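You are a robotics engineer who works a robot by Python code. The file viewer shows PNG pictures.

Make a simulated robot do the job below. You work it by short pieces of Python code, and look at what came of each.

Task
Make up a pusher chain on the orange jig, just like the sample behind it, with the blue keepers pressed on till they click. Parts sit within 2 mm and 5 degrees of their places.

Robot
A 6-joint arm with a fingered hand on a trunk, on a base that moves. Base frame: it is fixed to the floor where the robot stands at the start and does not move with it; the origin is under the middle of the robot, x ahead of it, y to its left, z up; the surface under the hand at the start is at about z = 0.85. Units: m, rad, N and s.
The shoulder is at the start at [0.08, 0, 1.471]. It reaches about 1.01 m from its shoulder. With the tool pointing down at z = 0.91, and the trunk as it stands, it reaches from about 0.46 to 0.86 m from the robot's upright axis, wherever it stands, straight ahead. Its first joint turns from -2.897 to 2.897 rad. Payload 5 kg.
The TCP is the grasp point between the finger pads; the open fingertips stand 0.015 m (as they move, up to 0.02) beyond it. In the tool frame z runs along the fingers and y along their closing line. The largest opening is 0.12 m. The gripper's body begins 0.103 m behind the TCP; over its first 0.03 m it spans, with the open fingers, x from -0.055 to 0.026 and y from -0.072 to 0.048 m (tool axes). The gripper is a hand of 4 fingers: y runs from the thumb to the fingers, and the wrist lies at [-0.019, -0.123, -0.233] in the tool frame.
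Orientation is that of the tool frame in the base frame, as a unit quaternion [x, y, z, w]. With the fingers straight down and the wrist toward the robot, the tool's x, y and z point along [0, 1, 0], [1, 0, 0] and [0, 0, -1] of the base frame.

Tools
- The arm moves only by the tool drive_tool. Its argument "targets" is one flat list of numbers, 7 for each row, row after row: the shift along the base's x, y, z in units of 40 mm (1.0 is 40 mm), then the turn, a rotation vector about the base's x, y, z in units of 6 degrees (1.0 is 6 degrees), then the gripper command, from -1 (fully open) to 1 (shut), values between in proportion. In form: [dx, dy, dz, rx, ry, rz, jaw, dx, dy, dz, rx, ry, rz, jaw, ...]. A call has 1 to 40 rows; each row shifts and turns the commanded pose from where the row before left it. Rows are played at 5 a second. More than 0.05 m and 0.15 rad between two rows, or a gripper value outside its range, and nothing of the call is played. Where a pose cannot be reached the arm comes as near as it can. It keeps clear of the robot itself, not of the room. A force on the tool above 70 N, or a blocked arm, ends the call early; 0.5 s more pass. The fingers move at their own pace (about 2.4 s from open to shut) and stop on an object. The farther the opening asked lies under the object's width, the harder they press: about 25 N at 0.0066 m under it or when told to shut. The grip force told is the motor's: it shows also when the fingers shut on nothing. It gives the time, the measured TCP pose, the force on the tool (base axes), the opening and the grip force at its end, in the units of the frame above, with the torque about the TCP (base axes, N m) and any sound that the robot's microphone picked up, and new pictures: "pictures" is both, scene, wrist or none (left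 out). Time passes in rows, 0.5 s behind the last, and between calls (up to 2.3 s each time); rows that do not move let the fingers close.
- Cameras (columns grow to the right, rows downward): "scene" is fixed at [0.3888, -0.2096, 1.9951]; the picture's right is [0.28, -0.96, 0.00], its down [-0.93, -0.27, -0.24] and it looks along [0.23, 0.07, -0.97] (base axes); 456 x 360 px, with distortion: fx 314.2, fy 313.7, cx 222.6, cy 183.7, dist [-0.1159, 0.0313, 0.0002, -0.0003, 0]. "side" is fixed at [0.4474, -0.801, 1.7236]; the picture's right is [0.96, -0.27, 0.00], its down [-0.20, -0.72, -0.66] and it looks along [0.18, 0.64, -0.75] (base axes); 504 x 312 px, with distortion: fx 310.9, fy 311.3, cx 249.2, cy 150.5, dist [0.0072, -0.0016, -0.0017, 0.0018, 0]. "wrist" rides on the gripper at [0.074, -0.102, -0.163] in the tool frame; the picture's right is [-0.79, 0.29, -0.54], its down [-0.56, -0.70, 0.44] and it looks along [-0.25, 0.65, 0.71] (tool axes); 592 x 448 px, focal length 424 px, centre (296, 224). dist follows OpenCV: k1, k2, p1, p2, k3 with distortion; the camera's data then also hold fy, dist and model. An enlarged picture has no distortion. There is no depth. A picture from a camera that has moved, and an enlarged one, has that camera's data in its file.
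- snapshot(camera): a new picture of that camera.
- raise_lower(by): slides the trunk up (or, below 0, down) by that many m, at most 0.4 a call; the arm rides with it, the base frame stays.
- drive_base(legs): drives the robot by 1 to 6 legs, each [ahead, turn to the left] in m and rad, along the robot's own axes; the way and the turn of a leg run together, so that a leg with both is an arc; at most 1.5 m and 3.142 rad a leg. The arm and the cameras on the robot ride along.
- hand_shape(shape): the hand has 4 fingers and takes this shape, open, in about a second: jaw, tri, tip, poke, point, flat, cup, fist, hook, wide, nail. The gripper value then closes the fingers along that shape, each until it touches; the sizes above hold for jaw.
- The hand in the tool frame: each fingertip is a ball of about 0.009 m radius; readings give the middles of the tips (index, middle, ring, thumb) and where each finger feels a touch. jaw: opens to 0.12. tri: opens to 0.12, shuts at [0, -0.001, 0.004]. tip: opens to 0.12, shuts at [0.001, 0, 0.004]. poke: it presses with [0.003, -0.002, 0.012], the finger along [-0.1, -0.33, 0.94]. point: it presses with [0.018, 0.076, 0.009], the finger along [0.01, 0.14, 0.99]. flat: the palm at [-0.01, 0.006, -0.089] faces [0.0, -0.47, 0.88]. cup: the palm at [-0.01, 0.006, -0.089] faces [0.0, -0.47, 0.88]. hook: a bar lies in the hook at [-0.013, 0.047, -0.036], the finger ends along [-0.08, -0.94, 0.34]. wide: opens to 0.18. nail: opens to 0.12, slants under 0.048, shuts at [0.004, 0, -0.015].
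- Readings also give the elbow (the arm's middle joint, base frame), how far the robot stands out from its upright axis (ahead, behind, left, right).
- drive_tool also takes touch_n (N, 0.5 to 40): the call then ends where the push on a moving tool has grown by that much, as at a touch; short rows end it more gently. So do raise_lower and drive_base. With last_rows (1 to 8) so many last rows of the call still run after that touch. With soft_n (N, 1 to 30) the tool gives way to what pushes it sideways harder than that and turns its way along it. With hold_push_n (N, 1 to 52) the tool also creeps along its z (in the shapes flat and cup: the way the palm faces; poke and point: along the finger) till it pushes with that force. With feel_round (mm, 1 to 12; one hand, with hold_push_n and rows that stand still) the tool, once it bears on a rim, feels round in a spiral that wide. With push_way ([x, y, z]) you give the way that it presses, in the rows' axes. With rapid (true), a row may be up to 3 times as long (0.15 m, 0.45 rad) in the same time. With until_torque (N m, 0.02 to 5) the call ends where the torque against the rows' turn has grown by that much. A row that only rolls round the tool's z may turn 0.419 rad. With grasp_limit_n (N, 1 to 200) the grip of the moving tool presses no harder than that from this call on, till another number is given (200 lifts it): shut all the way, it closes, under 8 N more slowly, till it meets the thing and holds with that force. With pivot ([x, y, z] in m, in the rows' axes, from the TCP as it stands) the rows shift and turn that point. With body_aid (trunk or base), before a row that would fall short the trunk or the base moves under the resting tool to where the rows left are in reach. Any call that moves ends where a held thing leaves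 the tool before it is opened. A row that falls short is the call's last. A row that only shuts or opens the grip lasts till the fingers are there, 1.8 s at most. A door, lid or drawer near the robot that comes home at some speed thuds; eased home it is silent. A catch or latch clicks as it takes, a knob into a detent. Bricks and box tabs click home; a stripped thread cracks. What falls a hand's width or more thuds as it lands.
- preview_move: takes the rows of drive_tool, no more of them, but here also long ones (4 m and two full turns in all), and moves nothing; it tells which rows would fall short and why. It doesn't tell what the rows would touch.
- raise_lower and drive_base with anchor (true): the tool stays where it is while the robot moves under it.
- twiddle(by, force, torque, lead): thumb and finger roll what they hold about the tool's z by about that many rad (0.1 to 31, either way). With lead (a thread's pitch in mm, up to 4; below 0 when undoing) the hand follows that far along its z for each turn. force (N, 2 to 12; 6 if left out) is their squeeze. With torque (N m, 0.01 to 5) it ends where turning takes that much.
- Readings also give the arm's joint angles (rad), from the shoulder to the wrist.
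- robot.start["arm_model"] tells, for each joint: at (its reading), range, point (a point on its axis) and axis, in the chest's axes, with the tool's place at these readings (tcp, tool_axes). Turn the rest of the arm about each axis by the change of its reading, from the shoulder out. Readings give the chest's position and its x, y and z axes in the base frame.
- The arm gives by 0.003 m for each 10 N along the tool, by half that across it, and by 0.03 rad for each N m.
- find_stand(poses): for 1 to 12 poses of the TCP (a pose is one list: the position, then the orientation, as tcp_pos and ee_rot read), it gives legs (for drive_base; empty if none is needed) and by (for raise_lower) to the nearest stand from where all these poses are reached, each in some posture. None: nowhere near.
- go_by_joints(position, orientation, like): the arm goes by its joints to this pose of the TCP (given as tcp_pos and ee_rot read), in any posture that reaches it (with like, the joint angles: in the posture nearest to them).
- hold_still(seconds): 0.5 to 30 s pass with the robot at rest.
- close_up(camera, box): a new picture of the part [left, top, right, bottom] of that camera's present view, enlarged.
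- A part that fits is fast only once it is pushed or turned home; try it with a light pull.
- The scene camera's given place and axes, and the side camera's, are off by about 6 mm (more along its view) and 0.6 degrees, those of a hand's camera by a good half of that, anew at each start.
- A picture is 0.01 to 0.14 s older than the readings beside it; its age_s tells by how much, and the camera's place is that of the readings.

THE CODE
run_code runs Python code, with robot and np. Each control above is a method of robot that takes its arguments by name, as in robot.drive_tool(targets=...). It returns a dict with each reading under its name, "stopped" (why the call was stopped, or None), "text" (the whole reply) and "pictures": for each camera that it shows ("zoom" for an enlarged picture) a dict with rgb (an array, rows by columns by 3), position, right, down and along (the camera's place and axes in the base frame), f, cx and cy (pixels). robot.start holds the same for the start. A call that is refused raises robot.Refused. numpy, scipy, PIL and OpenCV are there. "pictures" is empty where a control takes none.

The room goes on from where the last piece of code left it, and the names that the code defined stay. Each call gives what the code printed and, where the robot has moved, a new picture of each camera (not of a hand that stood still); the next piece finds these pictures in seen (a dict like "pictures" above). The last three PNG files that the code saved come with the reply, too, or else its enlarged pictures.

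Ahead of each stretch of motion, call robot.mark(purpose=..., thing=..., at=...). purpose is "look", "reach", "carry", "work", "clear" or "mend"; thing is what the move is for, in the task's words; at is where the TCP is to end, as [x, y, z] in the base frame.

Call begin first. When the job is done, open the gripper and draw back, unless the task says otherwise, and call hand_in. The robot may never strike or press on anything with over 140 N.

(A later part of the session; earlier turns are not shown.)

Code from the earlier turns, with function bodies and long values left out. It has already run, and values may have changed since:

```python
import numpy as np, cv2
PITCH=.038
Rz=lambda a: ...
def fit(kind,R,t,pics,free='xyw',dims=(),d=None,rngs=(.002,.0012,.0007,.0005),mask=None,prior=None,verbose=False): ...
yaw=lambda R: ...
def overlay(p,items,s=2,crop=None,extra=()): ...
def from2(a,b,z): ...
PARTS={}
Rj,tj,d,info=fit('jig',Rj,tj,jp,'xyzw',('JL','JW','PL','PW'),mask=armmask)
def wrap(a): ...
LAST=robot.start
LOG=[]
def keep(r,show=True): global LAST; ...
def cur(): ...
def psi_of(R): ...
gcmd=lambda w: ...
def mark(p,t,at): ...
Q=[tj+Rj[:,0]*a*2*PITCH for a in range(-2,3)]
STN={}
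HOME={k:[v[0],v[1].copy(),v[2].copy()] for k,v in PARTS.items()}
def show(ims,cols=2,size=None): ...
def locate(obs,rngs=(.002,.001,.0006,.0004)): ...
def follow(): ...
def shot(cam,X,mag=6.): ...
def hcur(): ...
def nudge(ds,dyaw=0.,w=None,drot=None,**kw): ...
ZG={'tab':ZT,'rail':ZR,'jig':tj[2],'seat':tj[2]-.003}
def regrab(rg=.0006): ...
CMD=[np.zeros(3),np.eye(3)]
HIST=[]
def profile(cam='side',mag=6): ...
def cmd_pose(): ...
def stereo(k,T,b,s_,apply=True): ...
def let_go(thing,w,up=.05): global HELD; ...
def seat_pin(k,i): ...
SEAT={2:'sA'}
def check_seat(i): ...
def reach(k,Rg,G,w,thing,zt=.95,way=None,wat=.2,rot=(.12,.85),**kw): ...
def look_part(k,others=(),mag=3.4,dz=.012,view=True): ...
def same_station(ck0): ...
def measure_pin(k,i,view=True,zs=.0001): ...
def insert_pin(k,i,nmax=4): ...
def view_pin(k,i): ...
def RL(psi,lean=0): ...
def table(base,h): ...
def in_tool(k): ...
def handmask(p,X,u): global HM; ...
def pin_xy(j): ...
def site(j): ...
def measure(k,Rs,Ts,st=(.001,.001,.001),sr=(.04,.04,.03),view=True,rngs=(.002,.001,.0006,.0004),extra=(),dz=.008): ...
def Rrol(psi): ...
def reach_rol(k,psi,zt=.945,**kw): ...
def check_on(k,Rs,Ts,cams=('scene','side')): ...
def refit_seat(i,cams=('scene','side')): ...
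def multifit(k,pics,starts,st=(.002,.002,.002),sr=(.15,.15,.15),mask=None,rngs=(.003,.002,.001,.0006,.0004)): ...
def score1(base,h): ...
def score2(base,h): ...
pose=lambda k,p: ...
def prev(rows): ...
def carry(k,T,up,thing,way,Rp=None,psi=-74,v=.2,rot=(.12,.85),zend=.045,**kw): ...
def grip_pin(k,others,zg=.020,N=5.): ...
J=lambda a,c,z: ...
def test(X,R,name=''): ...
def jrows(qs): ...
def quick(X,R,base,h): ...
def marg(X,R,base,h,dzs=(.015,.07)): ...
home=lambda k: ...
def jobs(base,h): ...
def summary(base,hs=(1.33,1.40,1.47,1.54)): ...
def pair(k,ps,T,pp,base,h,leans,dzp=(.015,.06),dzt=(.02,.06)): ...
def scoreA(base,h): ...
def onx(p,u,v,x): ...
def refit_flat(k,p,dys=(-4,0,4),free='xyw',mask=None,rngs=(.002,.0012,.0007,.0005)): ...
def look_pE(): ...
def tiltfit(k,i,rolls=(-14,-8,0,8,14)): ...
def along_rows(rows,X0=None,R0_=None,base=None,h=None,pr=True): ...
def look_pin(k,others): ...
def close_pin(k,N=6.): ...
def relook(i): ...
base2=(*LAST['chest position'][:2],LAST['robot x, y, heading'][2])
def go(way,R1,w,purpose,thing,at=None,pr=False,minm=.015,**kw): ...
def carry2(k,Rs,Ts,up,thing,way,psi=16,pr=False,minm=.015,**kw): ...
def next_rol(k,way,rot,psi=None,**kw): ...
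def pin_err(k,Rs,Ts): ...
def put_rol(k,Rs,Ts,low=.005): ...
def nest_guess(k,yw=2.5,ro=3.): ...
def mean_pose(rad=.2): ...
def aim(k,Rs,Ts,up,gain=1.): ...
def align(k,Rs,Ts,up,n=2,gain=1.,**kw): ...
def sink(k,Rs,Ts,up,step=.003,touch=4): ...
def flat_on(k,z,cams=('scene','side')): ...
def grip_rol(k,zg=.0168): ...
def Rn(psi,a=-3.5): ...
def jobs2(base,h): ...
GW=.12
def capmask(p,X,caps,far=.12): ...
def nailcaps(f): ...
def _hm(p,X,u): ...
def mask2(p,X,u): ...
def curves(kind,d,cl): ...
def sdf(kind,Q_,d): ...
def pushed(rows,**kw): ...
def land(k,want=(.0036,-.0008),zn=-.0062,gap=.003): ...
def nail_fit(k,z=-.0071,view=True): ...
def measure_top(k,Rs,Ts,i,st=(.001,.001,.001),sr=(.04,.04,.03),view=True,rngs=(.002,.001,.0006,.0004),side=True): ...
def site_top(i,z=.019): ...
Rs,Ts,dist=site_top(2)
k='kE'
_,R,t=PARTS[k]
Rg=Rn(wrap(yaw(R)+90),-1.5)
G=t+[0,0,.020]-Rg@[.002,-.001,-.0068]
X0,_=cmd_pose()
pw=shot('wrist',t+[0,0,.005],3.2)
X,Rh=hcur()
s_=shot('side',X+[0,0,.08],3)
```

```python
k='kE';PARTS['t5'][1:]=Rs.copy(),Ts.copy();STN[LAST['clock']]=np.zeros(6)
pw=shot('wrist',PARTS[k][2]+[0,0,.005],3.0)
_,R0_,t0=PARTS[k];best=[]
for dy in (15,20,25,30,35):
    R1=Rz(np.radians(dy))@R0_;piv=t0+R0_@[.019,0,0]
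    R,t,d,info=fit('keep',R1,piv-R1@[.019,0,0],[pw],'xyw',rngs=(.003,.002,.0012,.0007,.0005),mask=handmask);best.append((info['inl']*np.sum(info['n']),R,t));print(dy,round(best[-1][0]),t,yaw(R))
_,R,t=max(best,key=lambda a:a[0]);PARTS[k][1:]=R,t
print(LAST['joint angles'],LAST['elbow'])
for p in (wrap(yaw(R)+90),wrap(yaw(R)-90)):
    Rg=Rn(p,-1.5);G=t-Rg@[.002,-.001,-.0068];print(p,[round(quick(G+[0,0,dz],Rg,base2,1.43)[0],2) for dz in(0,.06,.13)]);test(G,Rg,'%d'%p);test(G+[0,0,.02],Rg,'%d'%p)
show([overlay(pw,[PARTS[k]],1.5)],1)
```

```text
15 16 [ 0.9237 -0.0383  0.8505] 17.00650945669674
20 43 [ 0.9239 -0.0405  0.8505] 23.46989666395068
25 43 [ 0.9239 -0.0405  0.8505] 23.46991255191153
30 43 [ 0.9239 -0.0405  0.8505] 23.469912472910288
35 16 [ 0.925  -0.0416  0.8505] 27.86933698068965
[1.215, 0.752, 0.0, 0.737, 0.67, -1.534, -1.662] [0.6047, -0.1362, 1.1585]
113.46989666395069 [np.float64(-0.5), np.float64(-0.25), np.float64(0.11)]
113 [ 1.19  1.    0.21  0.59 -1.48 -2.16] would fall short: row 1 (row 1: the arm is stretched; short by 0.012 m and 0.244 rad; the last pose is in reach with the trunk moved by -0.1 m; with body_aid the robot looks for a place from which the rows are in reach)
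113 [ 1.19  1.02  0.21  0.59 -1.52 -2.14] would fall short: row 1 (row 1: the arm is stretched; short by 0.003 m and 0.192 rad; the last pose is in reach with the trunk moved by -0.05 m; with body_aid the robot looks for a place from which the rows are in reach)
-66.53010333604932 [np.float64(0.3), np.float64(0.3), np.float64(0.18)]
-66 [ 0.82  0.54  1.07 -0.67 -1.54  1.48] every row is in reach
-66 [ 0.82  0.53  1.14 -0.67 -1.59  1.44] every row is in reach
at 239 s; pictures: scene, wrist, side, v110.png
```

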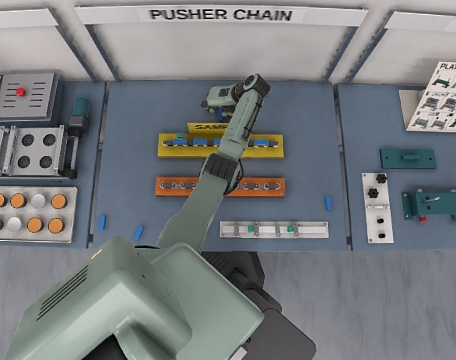

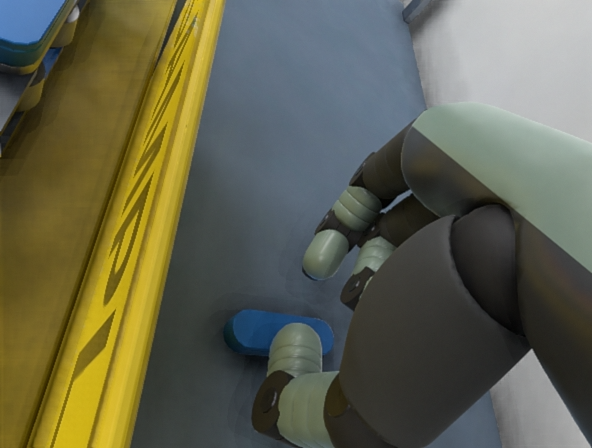

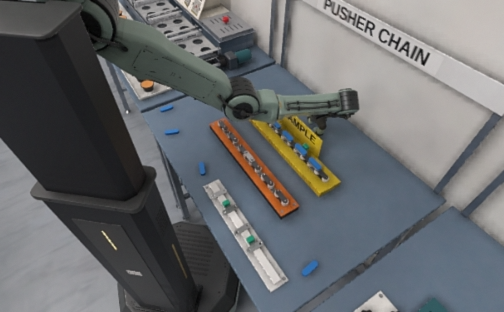

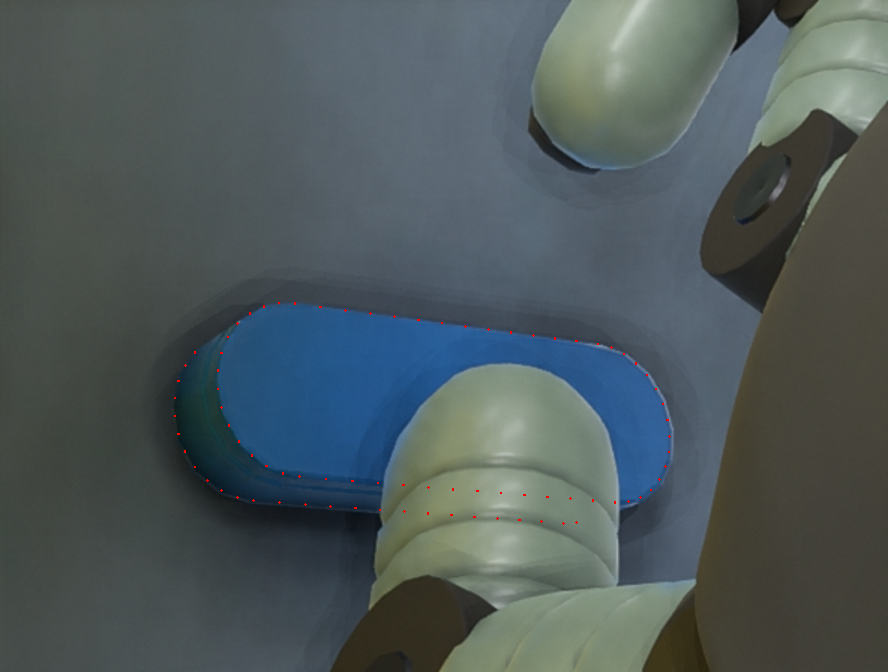

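```python
k='kE';HOME[k]=['keep',PARTS[k][1].copy(),PARTS[k][2].copy()]
_,R,t=PARTS[k];Rg=Rn(wrap(yaw(R)+90),-1.5);G=t-Rg@[.002,-.001,-.0068]
for h in (1.38,1.36,1.34,1.32): print(h,[round(quick(G+[0,0,dz],Rg,base2,h)[0],2) for dz in(0,.02,.06,.13)],quick(G,Rg,base2,h)[1])
print('q2',[(h,round(marg(Q[2],Rn(16),base2,h,(.012,.07)),2)) for h in(1.42,1.45,1.47,1.5,1.555)])
ims=[]
for kk in('kA','kB','kC'):
    ps=[shot('scene',PARTS[kk][2]),shot('side',PARTS[kk][2])]
    refit_flat(kk,ps,dys=(-24,-12,0,12,24),mask=lambda p,X,u:np.ones(len(X),bool),rngs=(.003,.002,.001,.0005));ims+=[overlay(p,[PARTS[kk]],4,(PARTS[kk][2],.045)) for p in ps];print(kk,PARTS[kk][2],yaw(PARTS[kk][1]))
show(ims,3)
```

```text
1.38 [np.float64(-0.29), np.float64(-0.21), np.float64(0.17), np.float64(-0.01)] 1.1
1.36 [np.float64(-0.21), np.float64(0.06), np.float64(0.11), np.float64(-0.05)] 1.1
1.34 [np.float64(0.06), np.float64(0.17), np.float64(0.06), np.float64(-0.08)] 1.1490152785449377
1.32 [np.float64(0.17), np.float64(0.11), np.float64(0.01), np.float64(-0.11)] 1.1191207789356465
q2 [(1.42, np.float64(0.13)), (1.45, np.float64(0.14)), (1.47, np.float64(0.14)), (1.5, np.float64(0.14)), (1.555, np.float64(0.14))]
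scores [62, 51, 73, 55, 138, 49, 63, 50, 54] moved [-0.31 -1.67  0.  ] 0.22
kA [0.3831 0.2522 0.8505] 14.047045671090594
scores [58, 52, 66, 58, 147, 53, 68, 44, 56] moved [-0.25 -1.46  0.  ] 0.08
kB [0.3884 0.1077 0.8505] -5.077294692941207
scores [18, 43, 23, 39, 83, 32, 71, 25, 36] moved [-0.03 -0.96  0.  ] -0.14
kC [ 0.4706 -0.1031  0.8505] -92.59211148002817
at 239 s; pictures: v111.png
```

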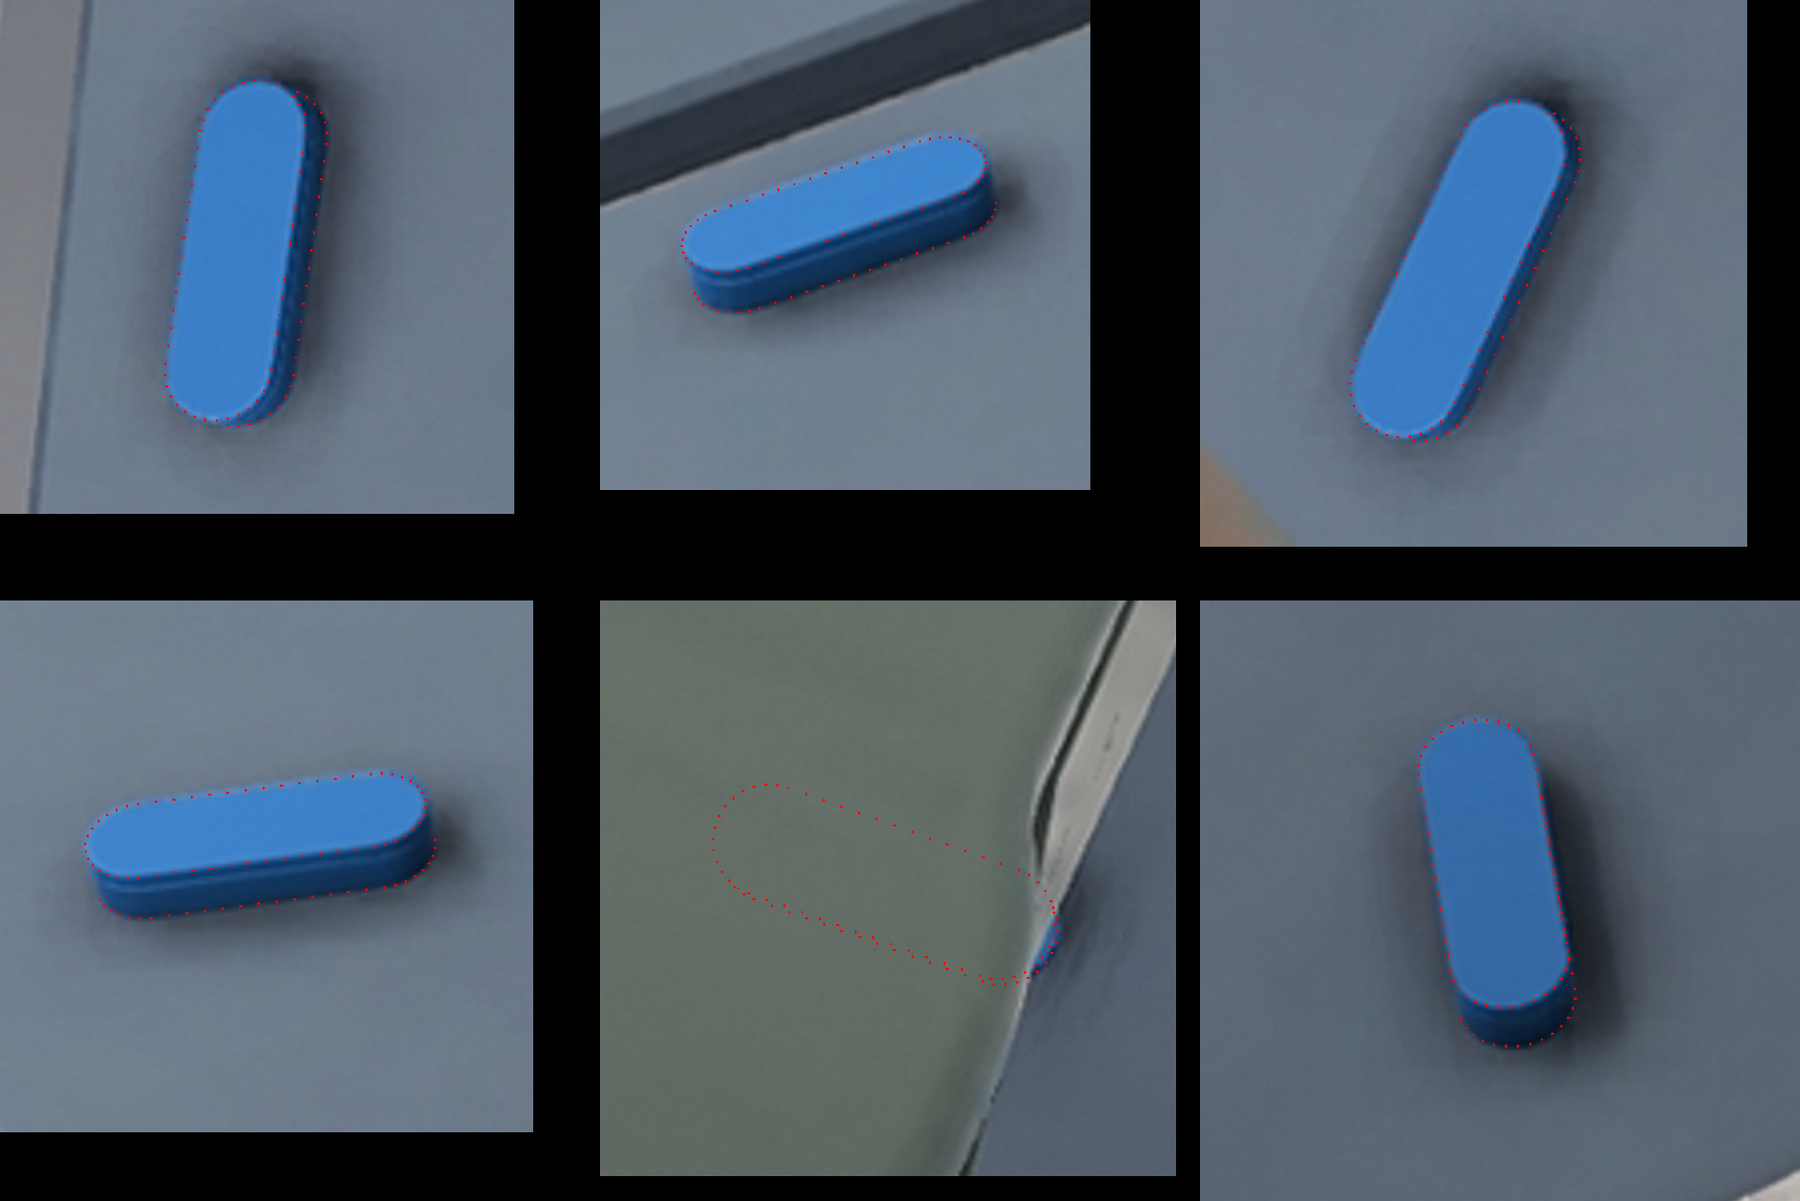

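```python
k='kE';_,R,t=PARTS[k];Rg=Rn(wrap(yaw(R)+90),-1.5);G=t-Rg@[.002,-.001,-.0068]
print(quick(*cur(),base2,1.325))
mark('reach','keeper',G)
r=keep(robot.raise_lower(by=-.105,anchor=True));HIST.append((LAST['clock'],CMD[0].copy(),CMD[1].copy(),'trunk'));print(LAST['chest position'],LAST['elbow'])
go([G+[0,0,.018],G+[0,0,.0135]],Rg,None,'reach','keeper',at=G,rot=(0,.7),blend=.003,minm=0,vend=None)
pw=shot('wrist',t+[0,0,.005],3.2);refit_flat(k,[pw],dys=(-3,0,3),rngs=(.003,.002,.0012,.0007,.0005));print(in_tool(k),LAST['fingertips'])
show([overlay(pw,[PARTS[k]],1.5)],1)
```

```text
(np.float64(0.17465646843383698), np.float64(1.0498625873735348))
t=241.6 [ 0.9243 -0.0321  0.8634] psi 88.51 tilt [ 1.37 -0.13] F [-0.3, -0.5, 0.0] M [0.0, -0.03, 0.02] w 0.0273 gf 0.0 stop: None []
[0.2669, -0.1862, 1.326] [0.5996, -0.135, 1.0494]
margin 0.13
5 rows; every row is in reach
t=243.0 [ 0.9252 -0.0381  0.8567] psi 113.79 tilt [1.81 0.85] F [0.1, -0.5, -0.1] M [0.05, 0.01, -0.02] w 0.0273 gf 0.1 stop: None ["joints allow a turn about the tool's z of: [3.665, -0.175]"]
scores [50, 50, 50, 50, 50] moved [ 0.01 -0.01  0.  ] 0.3
(array([ 0.0017, -0.0018,  0.0063]), np.float64(0.014562349948732844)) [[0.0043, 0.023, -0.0146], [-0.0117, -0.0049, -0.0545], [-0.0331, -0.0088, -0.0659], [0.0022, -0.0241, -0.0169]]
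at 243 s; pictures: scene, wrist, side, v112.png
```

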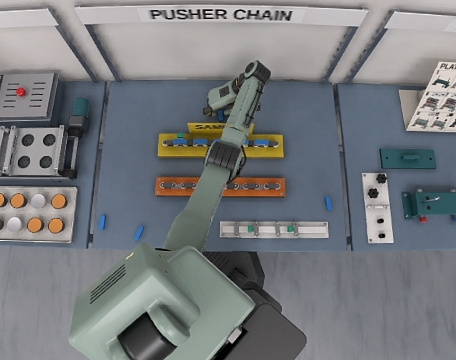

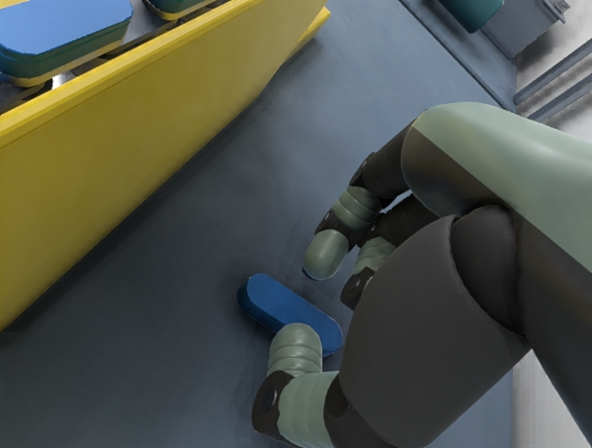

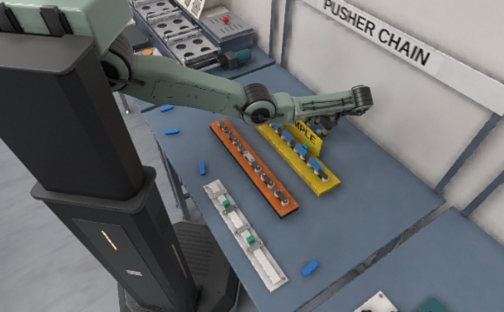

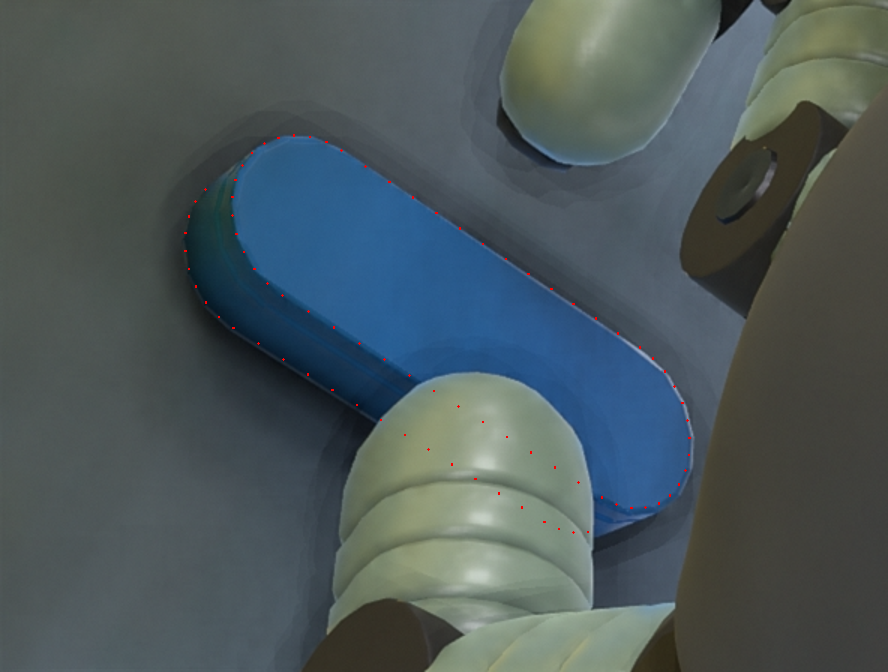

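```python
def land(k,want=(.003,-.001),zn=-.0068,gap=.0012,dz=0.):
    l,dy=in_tool(k);X,Rh=hcur();e=Rh@(l-[*want,zn]);e=X+e-mean_pose()[0]+[0,0,gap+dz]
    nudge([e*[1,1,.3],e*[0,0,.35],e*[0,0,.25],e*[0,0,.1]],dy if abs(dy)>.5 else 0)
    for n in range(3):
        r=pushed([[0,0,0,0,0,0,gcmd(GW)]]*3,hold_push_n=3)
        if r['contact_force'][2]>1.5 or 'touch' in r['text']: break
    print(LAST['fingertips'],in_tool(k))
k='kE';land(k)
r=pushed([[0,0,0,0,0,0,1]],hold_push_n=3,grasp_limit_n=6);print(LAST['fingertips'])
im=nail_fit(k);show([im],1)
```

```text
t=244.0 [ 0.9266 -0.039   0.8445] psi 113.79 tilt [1.68 0.94] F [-0.2, -0.7, 0.3] M [0.02, 0.01, -0.02] w 0.0273 gf 0.0 stop: None ['touch: [[0.0078, 0.0183, -0.0054], -, -, -]', "joints allow a turn about the tool's z of: [4.189, 0.0]"]
t=245.1 [ 0.9268 -0.0391  0.844 ] psi 113.79 tilt [1.81 0.85] F [0.1, 0.9, 2.3] M [-0.01, -0.02, 0.01] w 0.0283 gf 0.0 stop: None ['mean force: [-0.3, 0.24, 2.57]', 'touch: [[0.0091, 0.0191, -0.0063], -, -, [0.0033, -0.0233, -0.0072]]', "joints allow a turn about the tool's z of: [4.189, 0.0]"]
[[0.0038, 0.0225, -0.0152], [-0.0117, -0.0049, -0.0545], [-0.0331, -0.0088, -0.0659], [0.0022, -0.0241, -0.0169]] (array([ 0.0032, -0.0005, -0.0064]), np.float64(0.06721787310772243))
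t=245.8 [ 0.9261 -0.037   0.8437] psi 113.54 tilt [1.48 0.78] F [0.2, 1.0, 2.2] M [-0.02, 0.02, 0.0] w 0.0198 gf 0.1 stop: None ['touch: [[0.0078, 0.0103, -0.0094], -, -, [0.0029, -0.0177, -0.0079]]', "joints allow a turn about the tool's z of: [4.189, 0.0]"]
[[0.0048, 0.0171, -0.0152], [-0.0117, -0.0049, -0.0545], [-0.0331, -0.0088, -0.0659], [0.0031, -0.0187, -0.0167]]
[49, 49, 49, 46, 49] 0.96 [51]
[-0.22 -0.01] (array([ 0.0037, -0.001 , -0.0076]), np.float64(-0.4323166181173974))
at 246 s; pictures: scene, wrist, side, v113.png
```

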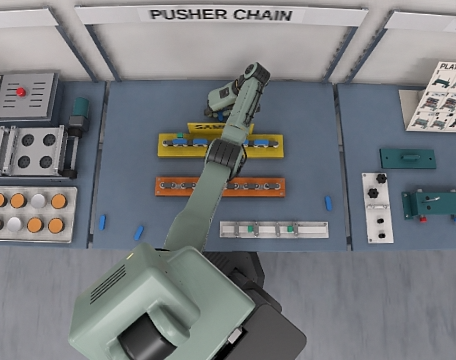

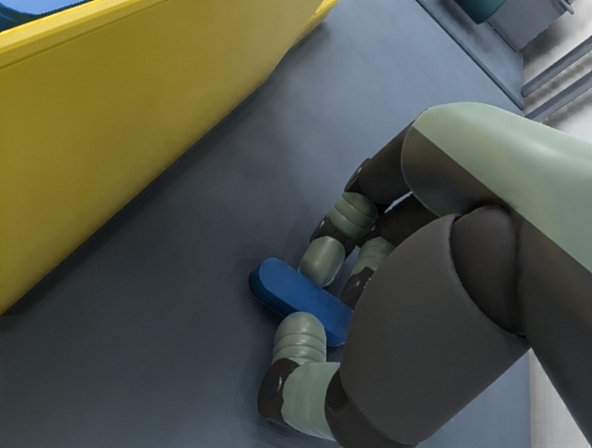

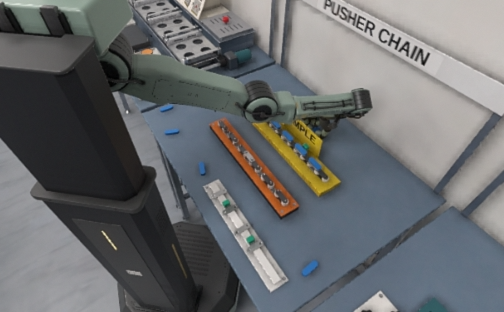

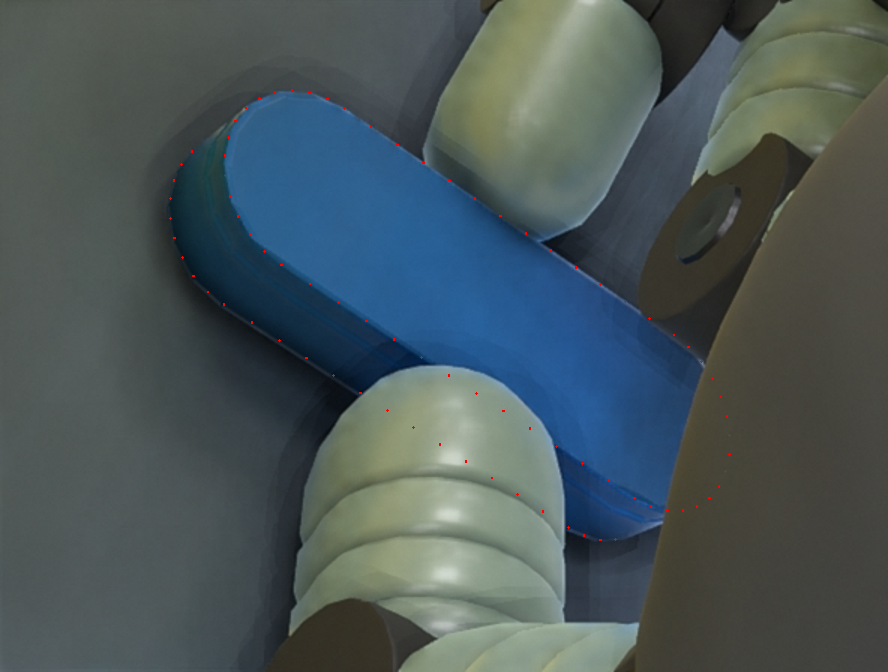

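```python
r=robot.snapshot(camera='wrist');print(r['text']);print(LOG[-1]['text'])
```

```text
taken
clock: 245.8
tcp_pos: [0.9261, -0.037, 0.8437]
ee_rot: [-0.204, 0.979, 0.014, -0.004]
contact_force: [0.2, 1.0, 2.2]
moment: [-0.02, 0.02, 0.0]
grip_width: 0.0198
gripper_force: 0.1
shape: nail
fingertips: [[0.0048, 0.0171, -0.0152], [-0.0117, -0.0049, -0.0545], [-0.0331, -0.0088, -0.0659], [0.0031, -0.0187, -0.0167]]
touch: [[0.0078, 0.0103, -0.0094], -, -, [0.0029, -0.0177, -0.0079]]
joint angles: [1.192, 0.991, 0.0, 0.508, 0.611, -1.796, -1.984]
elbow: [0.662, -0.1341, 1.1348]
joints allow a turn about the tool's z of: [4.189, 0.0]
trunk travel left (down, up): [-0.605, 0.235]
robot x, y, heading: [0.2682, -0.1856, 1.14]
stands out: [0.477, 0.296, 0.338, 0.71]
chest position: [0.2666, -0.1864, 1.326]
chest axes: [[0.4158, 0.9094, 0.0002], [-0.9094, 0.4158, 0.0001], [0.0, -0.0002, 1.0]]
at 246 s; pictures: none, as the robot has not moved
```

```python
k='kE';Rs,Ts,dist=site_top(2,.022);mark('carry','keeper',Ts+[0,0,-.007])
r=nudge([[0,0,0],[0,0,0],[0,0,.004],[0,0,.008]],w=0.)
if not r['stopped'] and r['gripper_force']>3:
    r=keep(robot.raise_lower(by=.13));CMD[0]=CMD[0]+[0,0,.13];HIST.append((LAST['clock'],CMD[0].copy(),CMD[1].copy(),'trunk'));print(LAST['chest position'])
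follow();im=nail_fit(k);print(LAST['fingertips']);show([im],1)
```

```text
t=247.2 [ 0.9256 -0.0371  0.8547] psi 113.54 tilt [1.48 0.78] F [-0.2, -0.6, -1.0] M [-0.04, 0.01, 0.02] w 0.0116 gf 5.9 stop: None ['touch: [[0.0047, 0.0072, -0.0146], -, -, [0.0036, -0.0095, -0.0164]]', "joints allow a turn about the tool's z of: [4.189, 0.0]"]
t=249.4 [ 0.9269 -0.0376  0.9849] psi 113.54 tilt [1.48 0.78] F [-0.1, -0.2, -0.1] M [-0.01, 0.04, 0.0] w 0.011 gf 6.5 stop: None ['touch: [[0.0046, 0.0063, -0.0139], -, -, [0.0024, -0.0104, -0.0166]]']
[0.267, -0.1868, 1.4557]
[45, 45, 37, 44, 36] 0.88 [51]
[-1.05 -0.55] (array([ 0.0037, -0.0022, -0.0066]), np.float64(1.9073162011146962))
[[0.0052, 0.0145, -0.0141], [-0.011, -0.0016, -0.0692], [-0.0329, -0.0058, -0.0784], [0.0026, -0.0176, -0.0161]]
at 249 s; pictures: scene, wrist, side, v114.png
```

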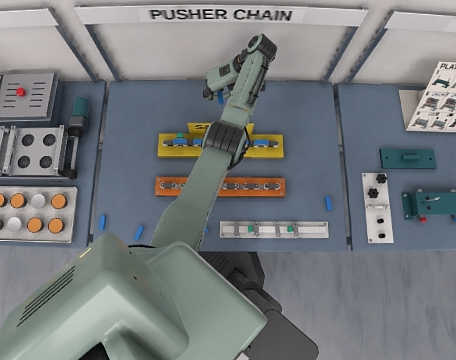

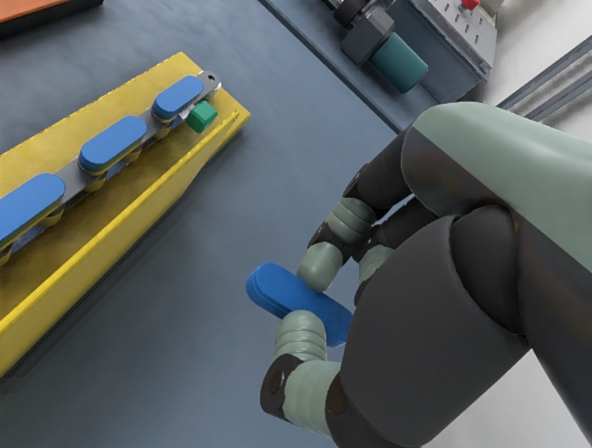

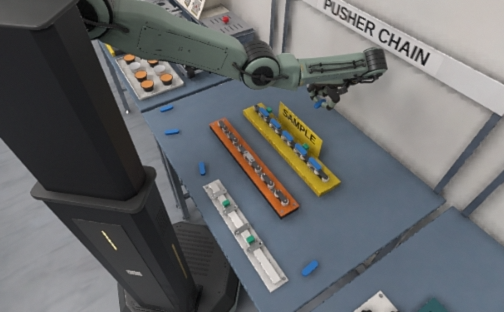

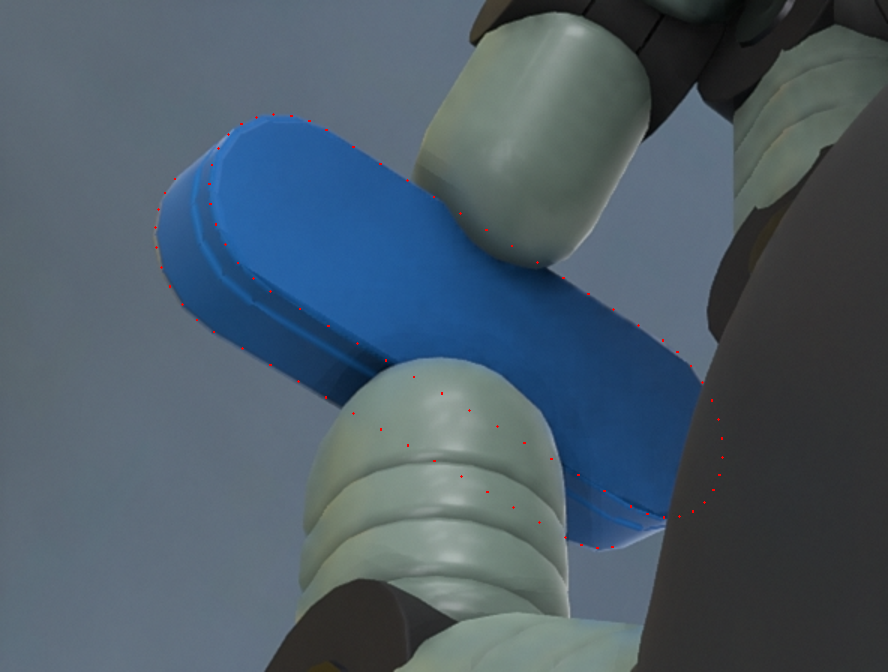

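```python
k='kE';flat_on('t5',tj[2]+.019,('side',));Rs,Ts,dist=site_top(2,.022)
r=carry2(k,Rs,Ts,.0125,'keeper',lambda a,b:[J(-.002,.17,.988),b+[0,0,.025]],rot=(0,.8),blend=.04,acc=.25)
if not r['stopped']:
    follow();b=shot('wrist',PARTS[k][2]+[0,0,.004],3.0);s_=shot('side',PARTS[k][2])
    b,s_,ps=measure_top(k,Rs,Ts,2,view=False)
    multifit(k,[b,s_],[(0,0,0),(0,-4,0),(0,4,0),(4,0,0),(-4,0,0)],st=(.001,.001,.001),sr=(.07,.07,.05),rngs=(.002,.001,.0006,.0004))
    b,s_,ps=measure_top(k,Rs,Ts,2);print(pin_err(k,Rs,Ts))
```

```text
t5 [63] 0.65 [-0.92  0.19 19.  ] -0.11
margin 0.05
19 rows; every row is in reach
t=253.7 [ 0.6382 -0.1292  0.9031] psi 14.52 tilt [ 1.54 -2.5 ] F [0.6, 0.2, -0.9] M [-0.02, 0.0, 0.02] w 0.0109 gf 5.9 stop: None ['touch: [[0.0037, 0.0077, -0.0142], -, -, [0.0028, -0.0099, -0.0155]]', "joints allow a turn about the tool's z of: [1.745, -1.222]"]
hand (array([ 0.49,  1.55, -0.86, -0.67,  1.  ,  0.22]), 182, 0.89) part {'dt': array([-0.28, -0.03,  1.06]), 'dr': array([ 0.95,  0.15, -0.2 ]), 'n': [48, 31], 'inl': 0.71}
kE off mm (along, across, up) [-1.56 -0.66 12.42] yaw 0.30 roll/pitch [-0.89  0.31] [ 3.4 -2.1 -5.6]
[55, 58, 56, 59, 56] 0.74 [48, 32]
hand (array([ 0.48,  1.55, -0.86, -0.64,  1.  ,  0.17]), 181, 0.9) part {'dt': array([ 0.24, -0.13, -0.19]), 'dr': array([ 0.06,  0.76, -0.41]), 'n': [48, 34], 'inl': 0.72}
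kE off mm (along, across, up) [-1.65 -0.74 12.5 ] yaw 0.50 roll/pitch [-0.99  0.67] [ 3.5 -2.2 -5.7]
[[-1.6482 -0.9049 12.726 ]
 [-1.6523 -0.576  12.2791]]
at 254 s; pictures: scene, wrist, side, v115.png
```

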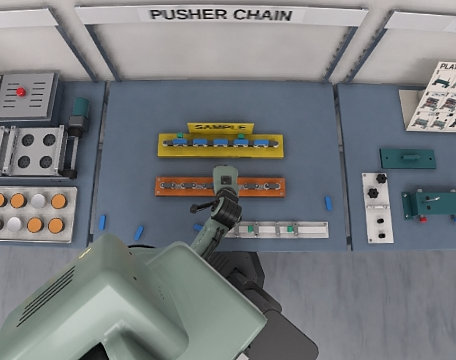

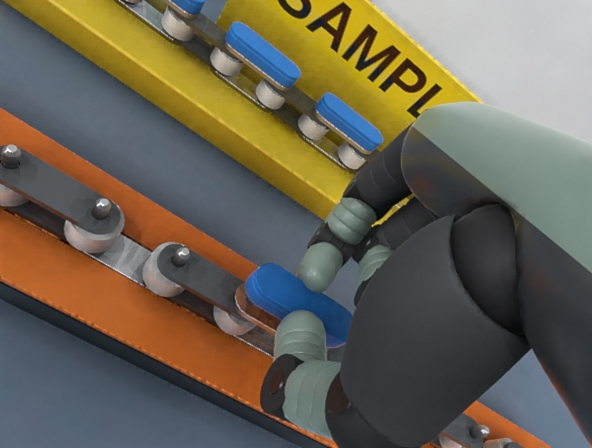

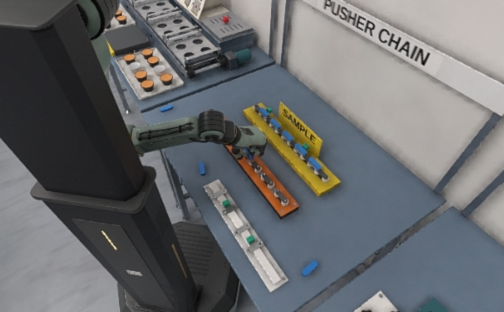

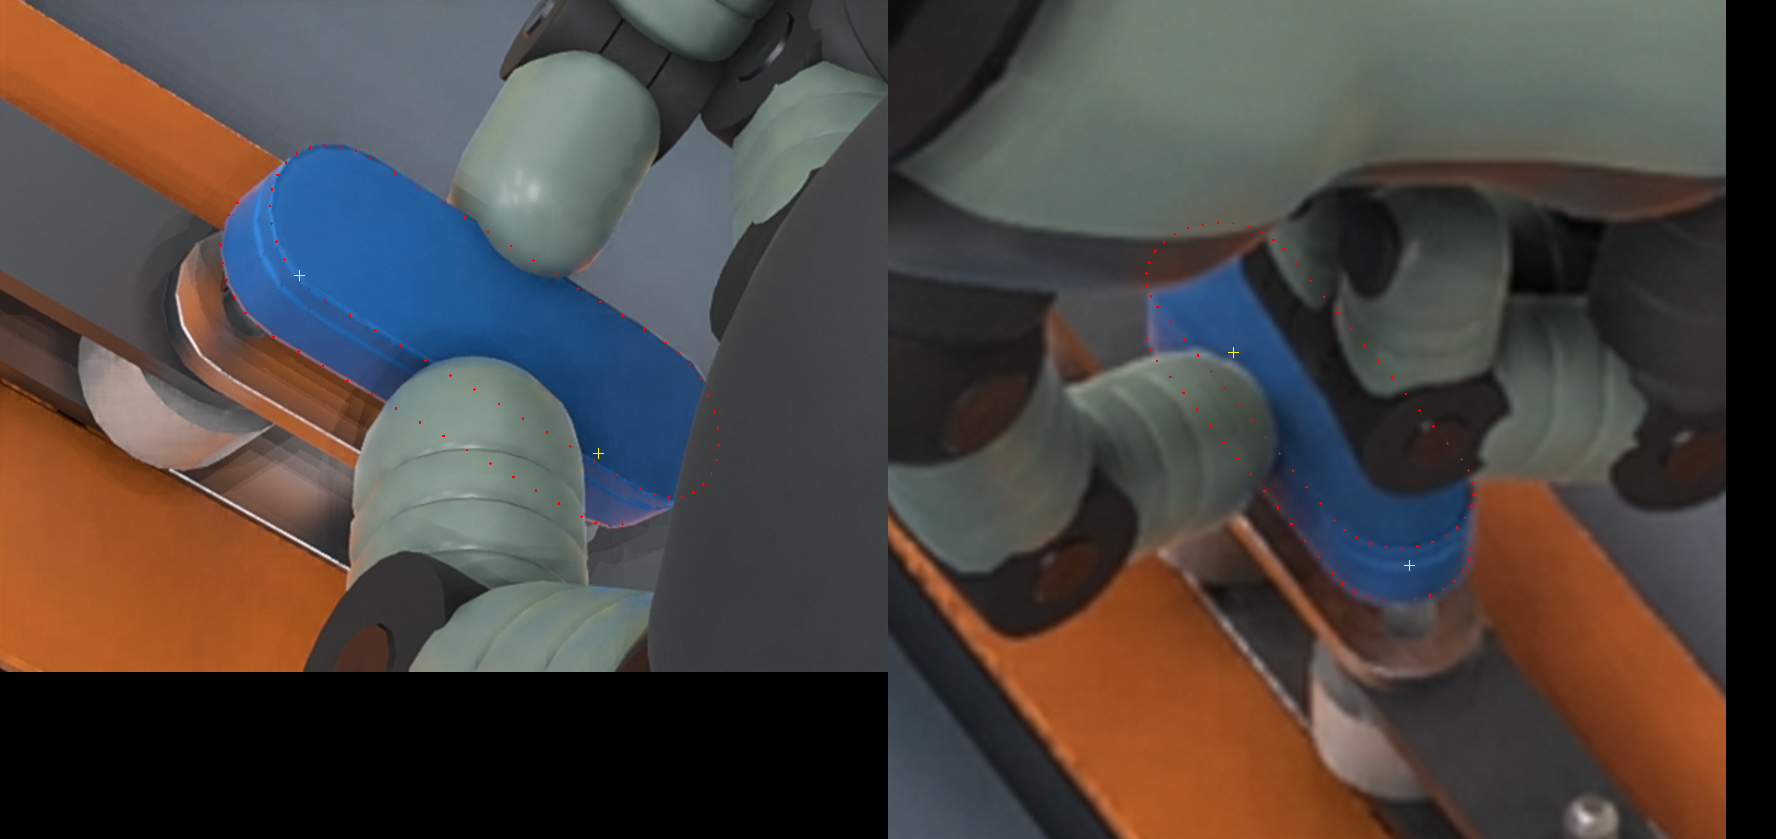

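```python
k='kE';r=sink(k,Rs,Ts+Rs@[.0002,.0001,0],-.0005,step=.002,touch=3);b,s_,ps=measure_top(k,Rs,Ts,2,st=(.001,.001,.0015));print(pin_err(k,Rs,Ts))
```

```text
lateral [  1.94   0.91 -12.92]
t=256.1 [ 0.6395 -0.1292  0.8904] psi 14.07 tilt [ 0.69 -3.59] F [-0.9, -0.1, -0.3] M [0.02, 0.01, 0.0] w 0.0118 gf 5.9 stop: stopped in row 8: the force on the tool changed by as much as was asked; the commanded pose now lies on the row's line, as far along as the tool got ['touch: [[0.0036, 0.0079, -0.014], -, -, [0.0034, -0.0103, -0.0157]]', "joints allow a turn about the tool's z of: [1.745, -1.222]", 'heard: snap', "stopped in row 8: the force on the tool changed by as much as was asked; the commanded pose now lies on the row's line, as far along as the tool got"]
hand (array([ 0.2 ,  1.27,  0.29,  0.2 ,  0.99, -0.89]), 169, 0.77) part {'dt': array([ 0.16,  0.19, -0.54]), 'dr': array([-1.31,  0.71,  0.14]), 'n': [49, 31], 'inl': 0.7}
kE off mm (along, across, up) [-0.02  0.59  0.93] yaw -0.16 roll/pitch [1.24 0.32] [ 3.6 -2.1 -6.2]
[[-0.0193  0.6445  1.0327]
 [-0.02    0.539   0.8222]]
at 256 s; pictures: scene, wrist, side, v116.png
```

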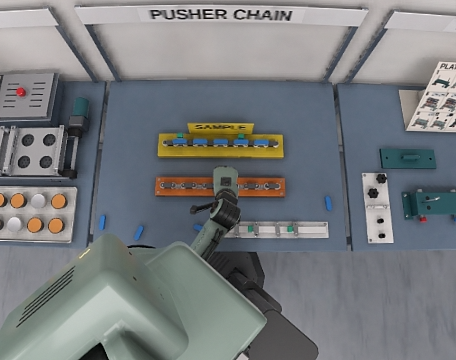

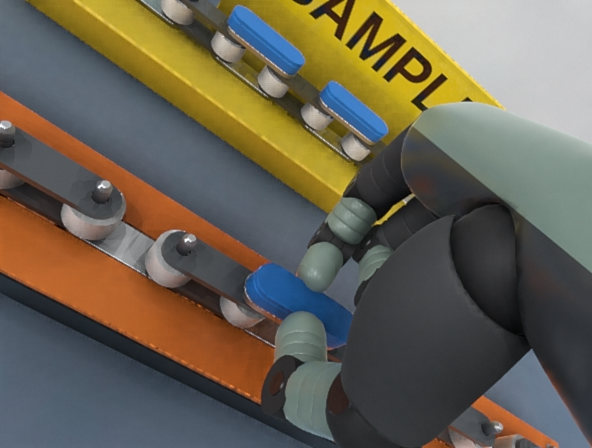

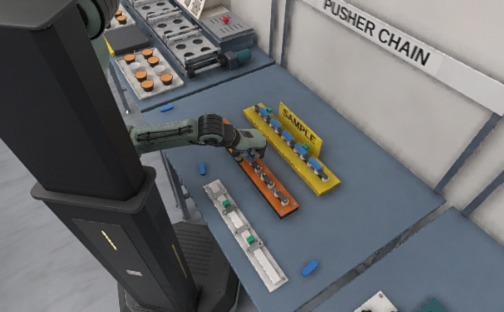

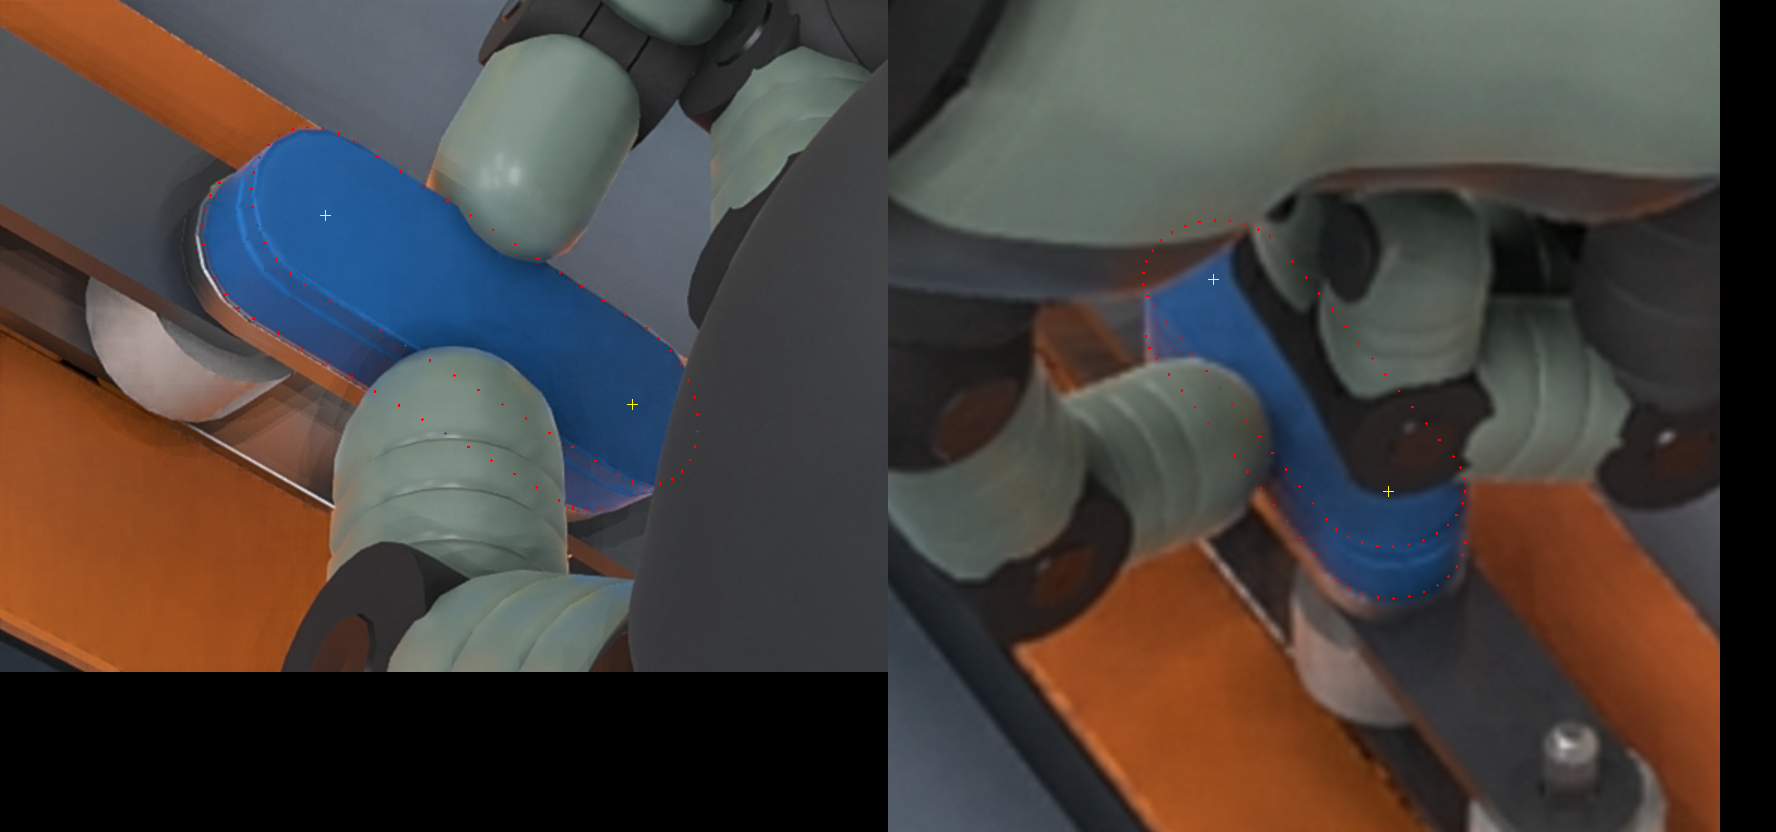

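```python
k='kE';mark('work','keeper',cur()[0])
r=pushed([[0,0,0,0,0,0,1]]*5,hold_push_n=12);print(LAST['fingertips'])
b,s_,ps=measure_top(k,Rs,Ts,2,st=(.001,.001,.002),rngs=(.003,.002,.001,.0006,.0004));print(pin_err(k,Rs,Ts))
```

```text
t=257.2 [ 0.6408 -0.1299  0.8865] psi 14.06 tilt [ 0.8  -3.82] F [-0.6, 0.4, 10.1] M [0.03, 0.02, 0.01] w 0.0131 gf 6.1 stop: None ['mean force: [-0.42, 0.32, 7.21]', 'touch: [[0.0016, 0.0071, -0.0134], -, -, [0.0029, -0.0099, -0.0162]]', "joints allow a turn about the tool's z of: [0.698, -1.222]"]
[[0.0048, 0.0124, -0.0159], [-0.011, -0.0016, -0.0692], [-0.0329, -0.0058, -0.0784], [0.0027, -0.018, -0.0159]]
hand (array([ 0.52,  1.29,  0.45,  0.38,  0.14, -0.95]), 157, 0.77) part {'dt': array([ 0.03,  1.21, -2.66]), 'dr': array([-4.61, -1.21, -0.05]), 'n': [26, 19], 'inl': 0.58}
kE off mm (along, across, up) [ 0.2   2.07 -0.2 ] yaw -0.25 roll/pitch [ 6.1  -1.07] [ 3.7 -1.4 -8.6]
[[ 0.199   2.1537 -0.5584]
 [ 0.1919  1.9891  0.155 ]]
at 257 s; pictures: scene, wrist, side, v117.png
```

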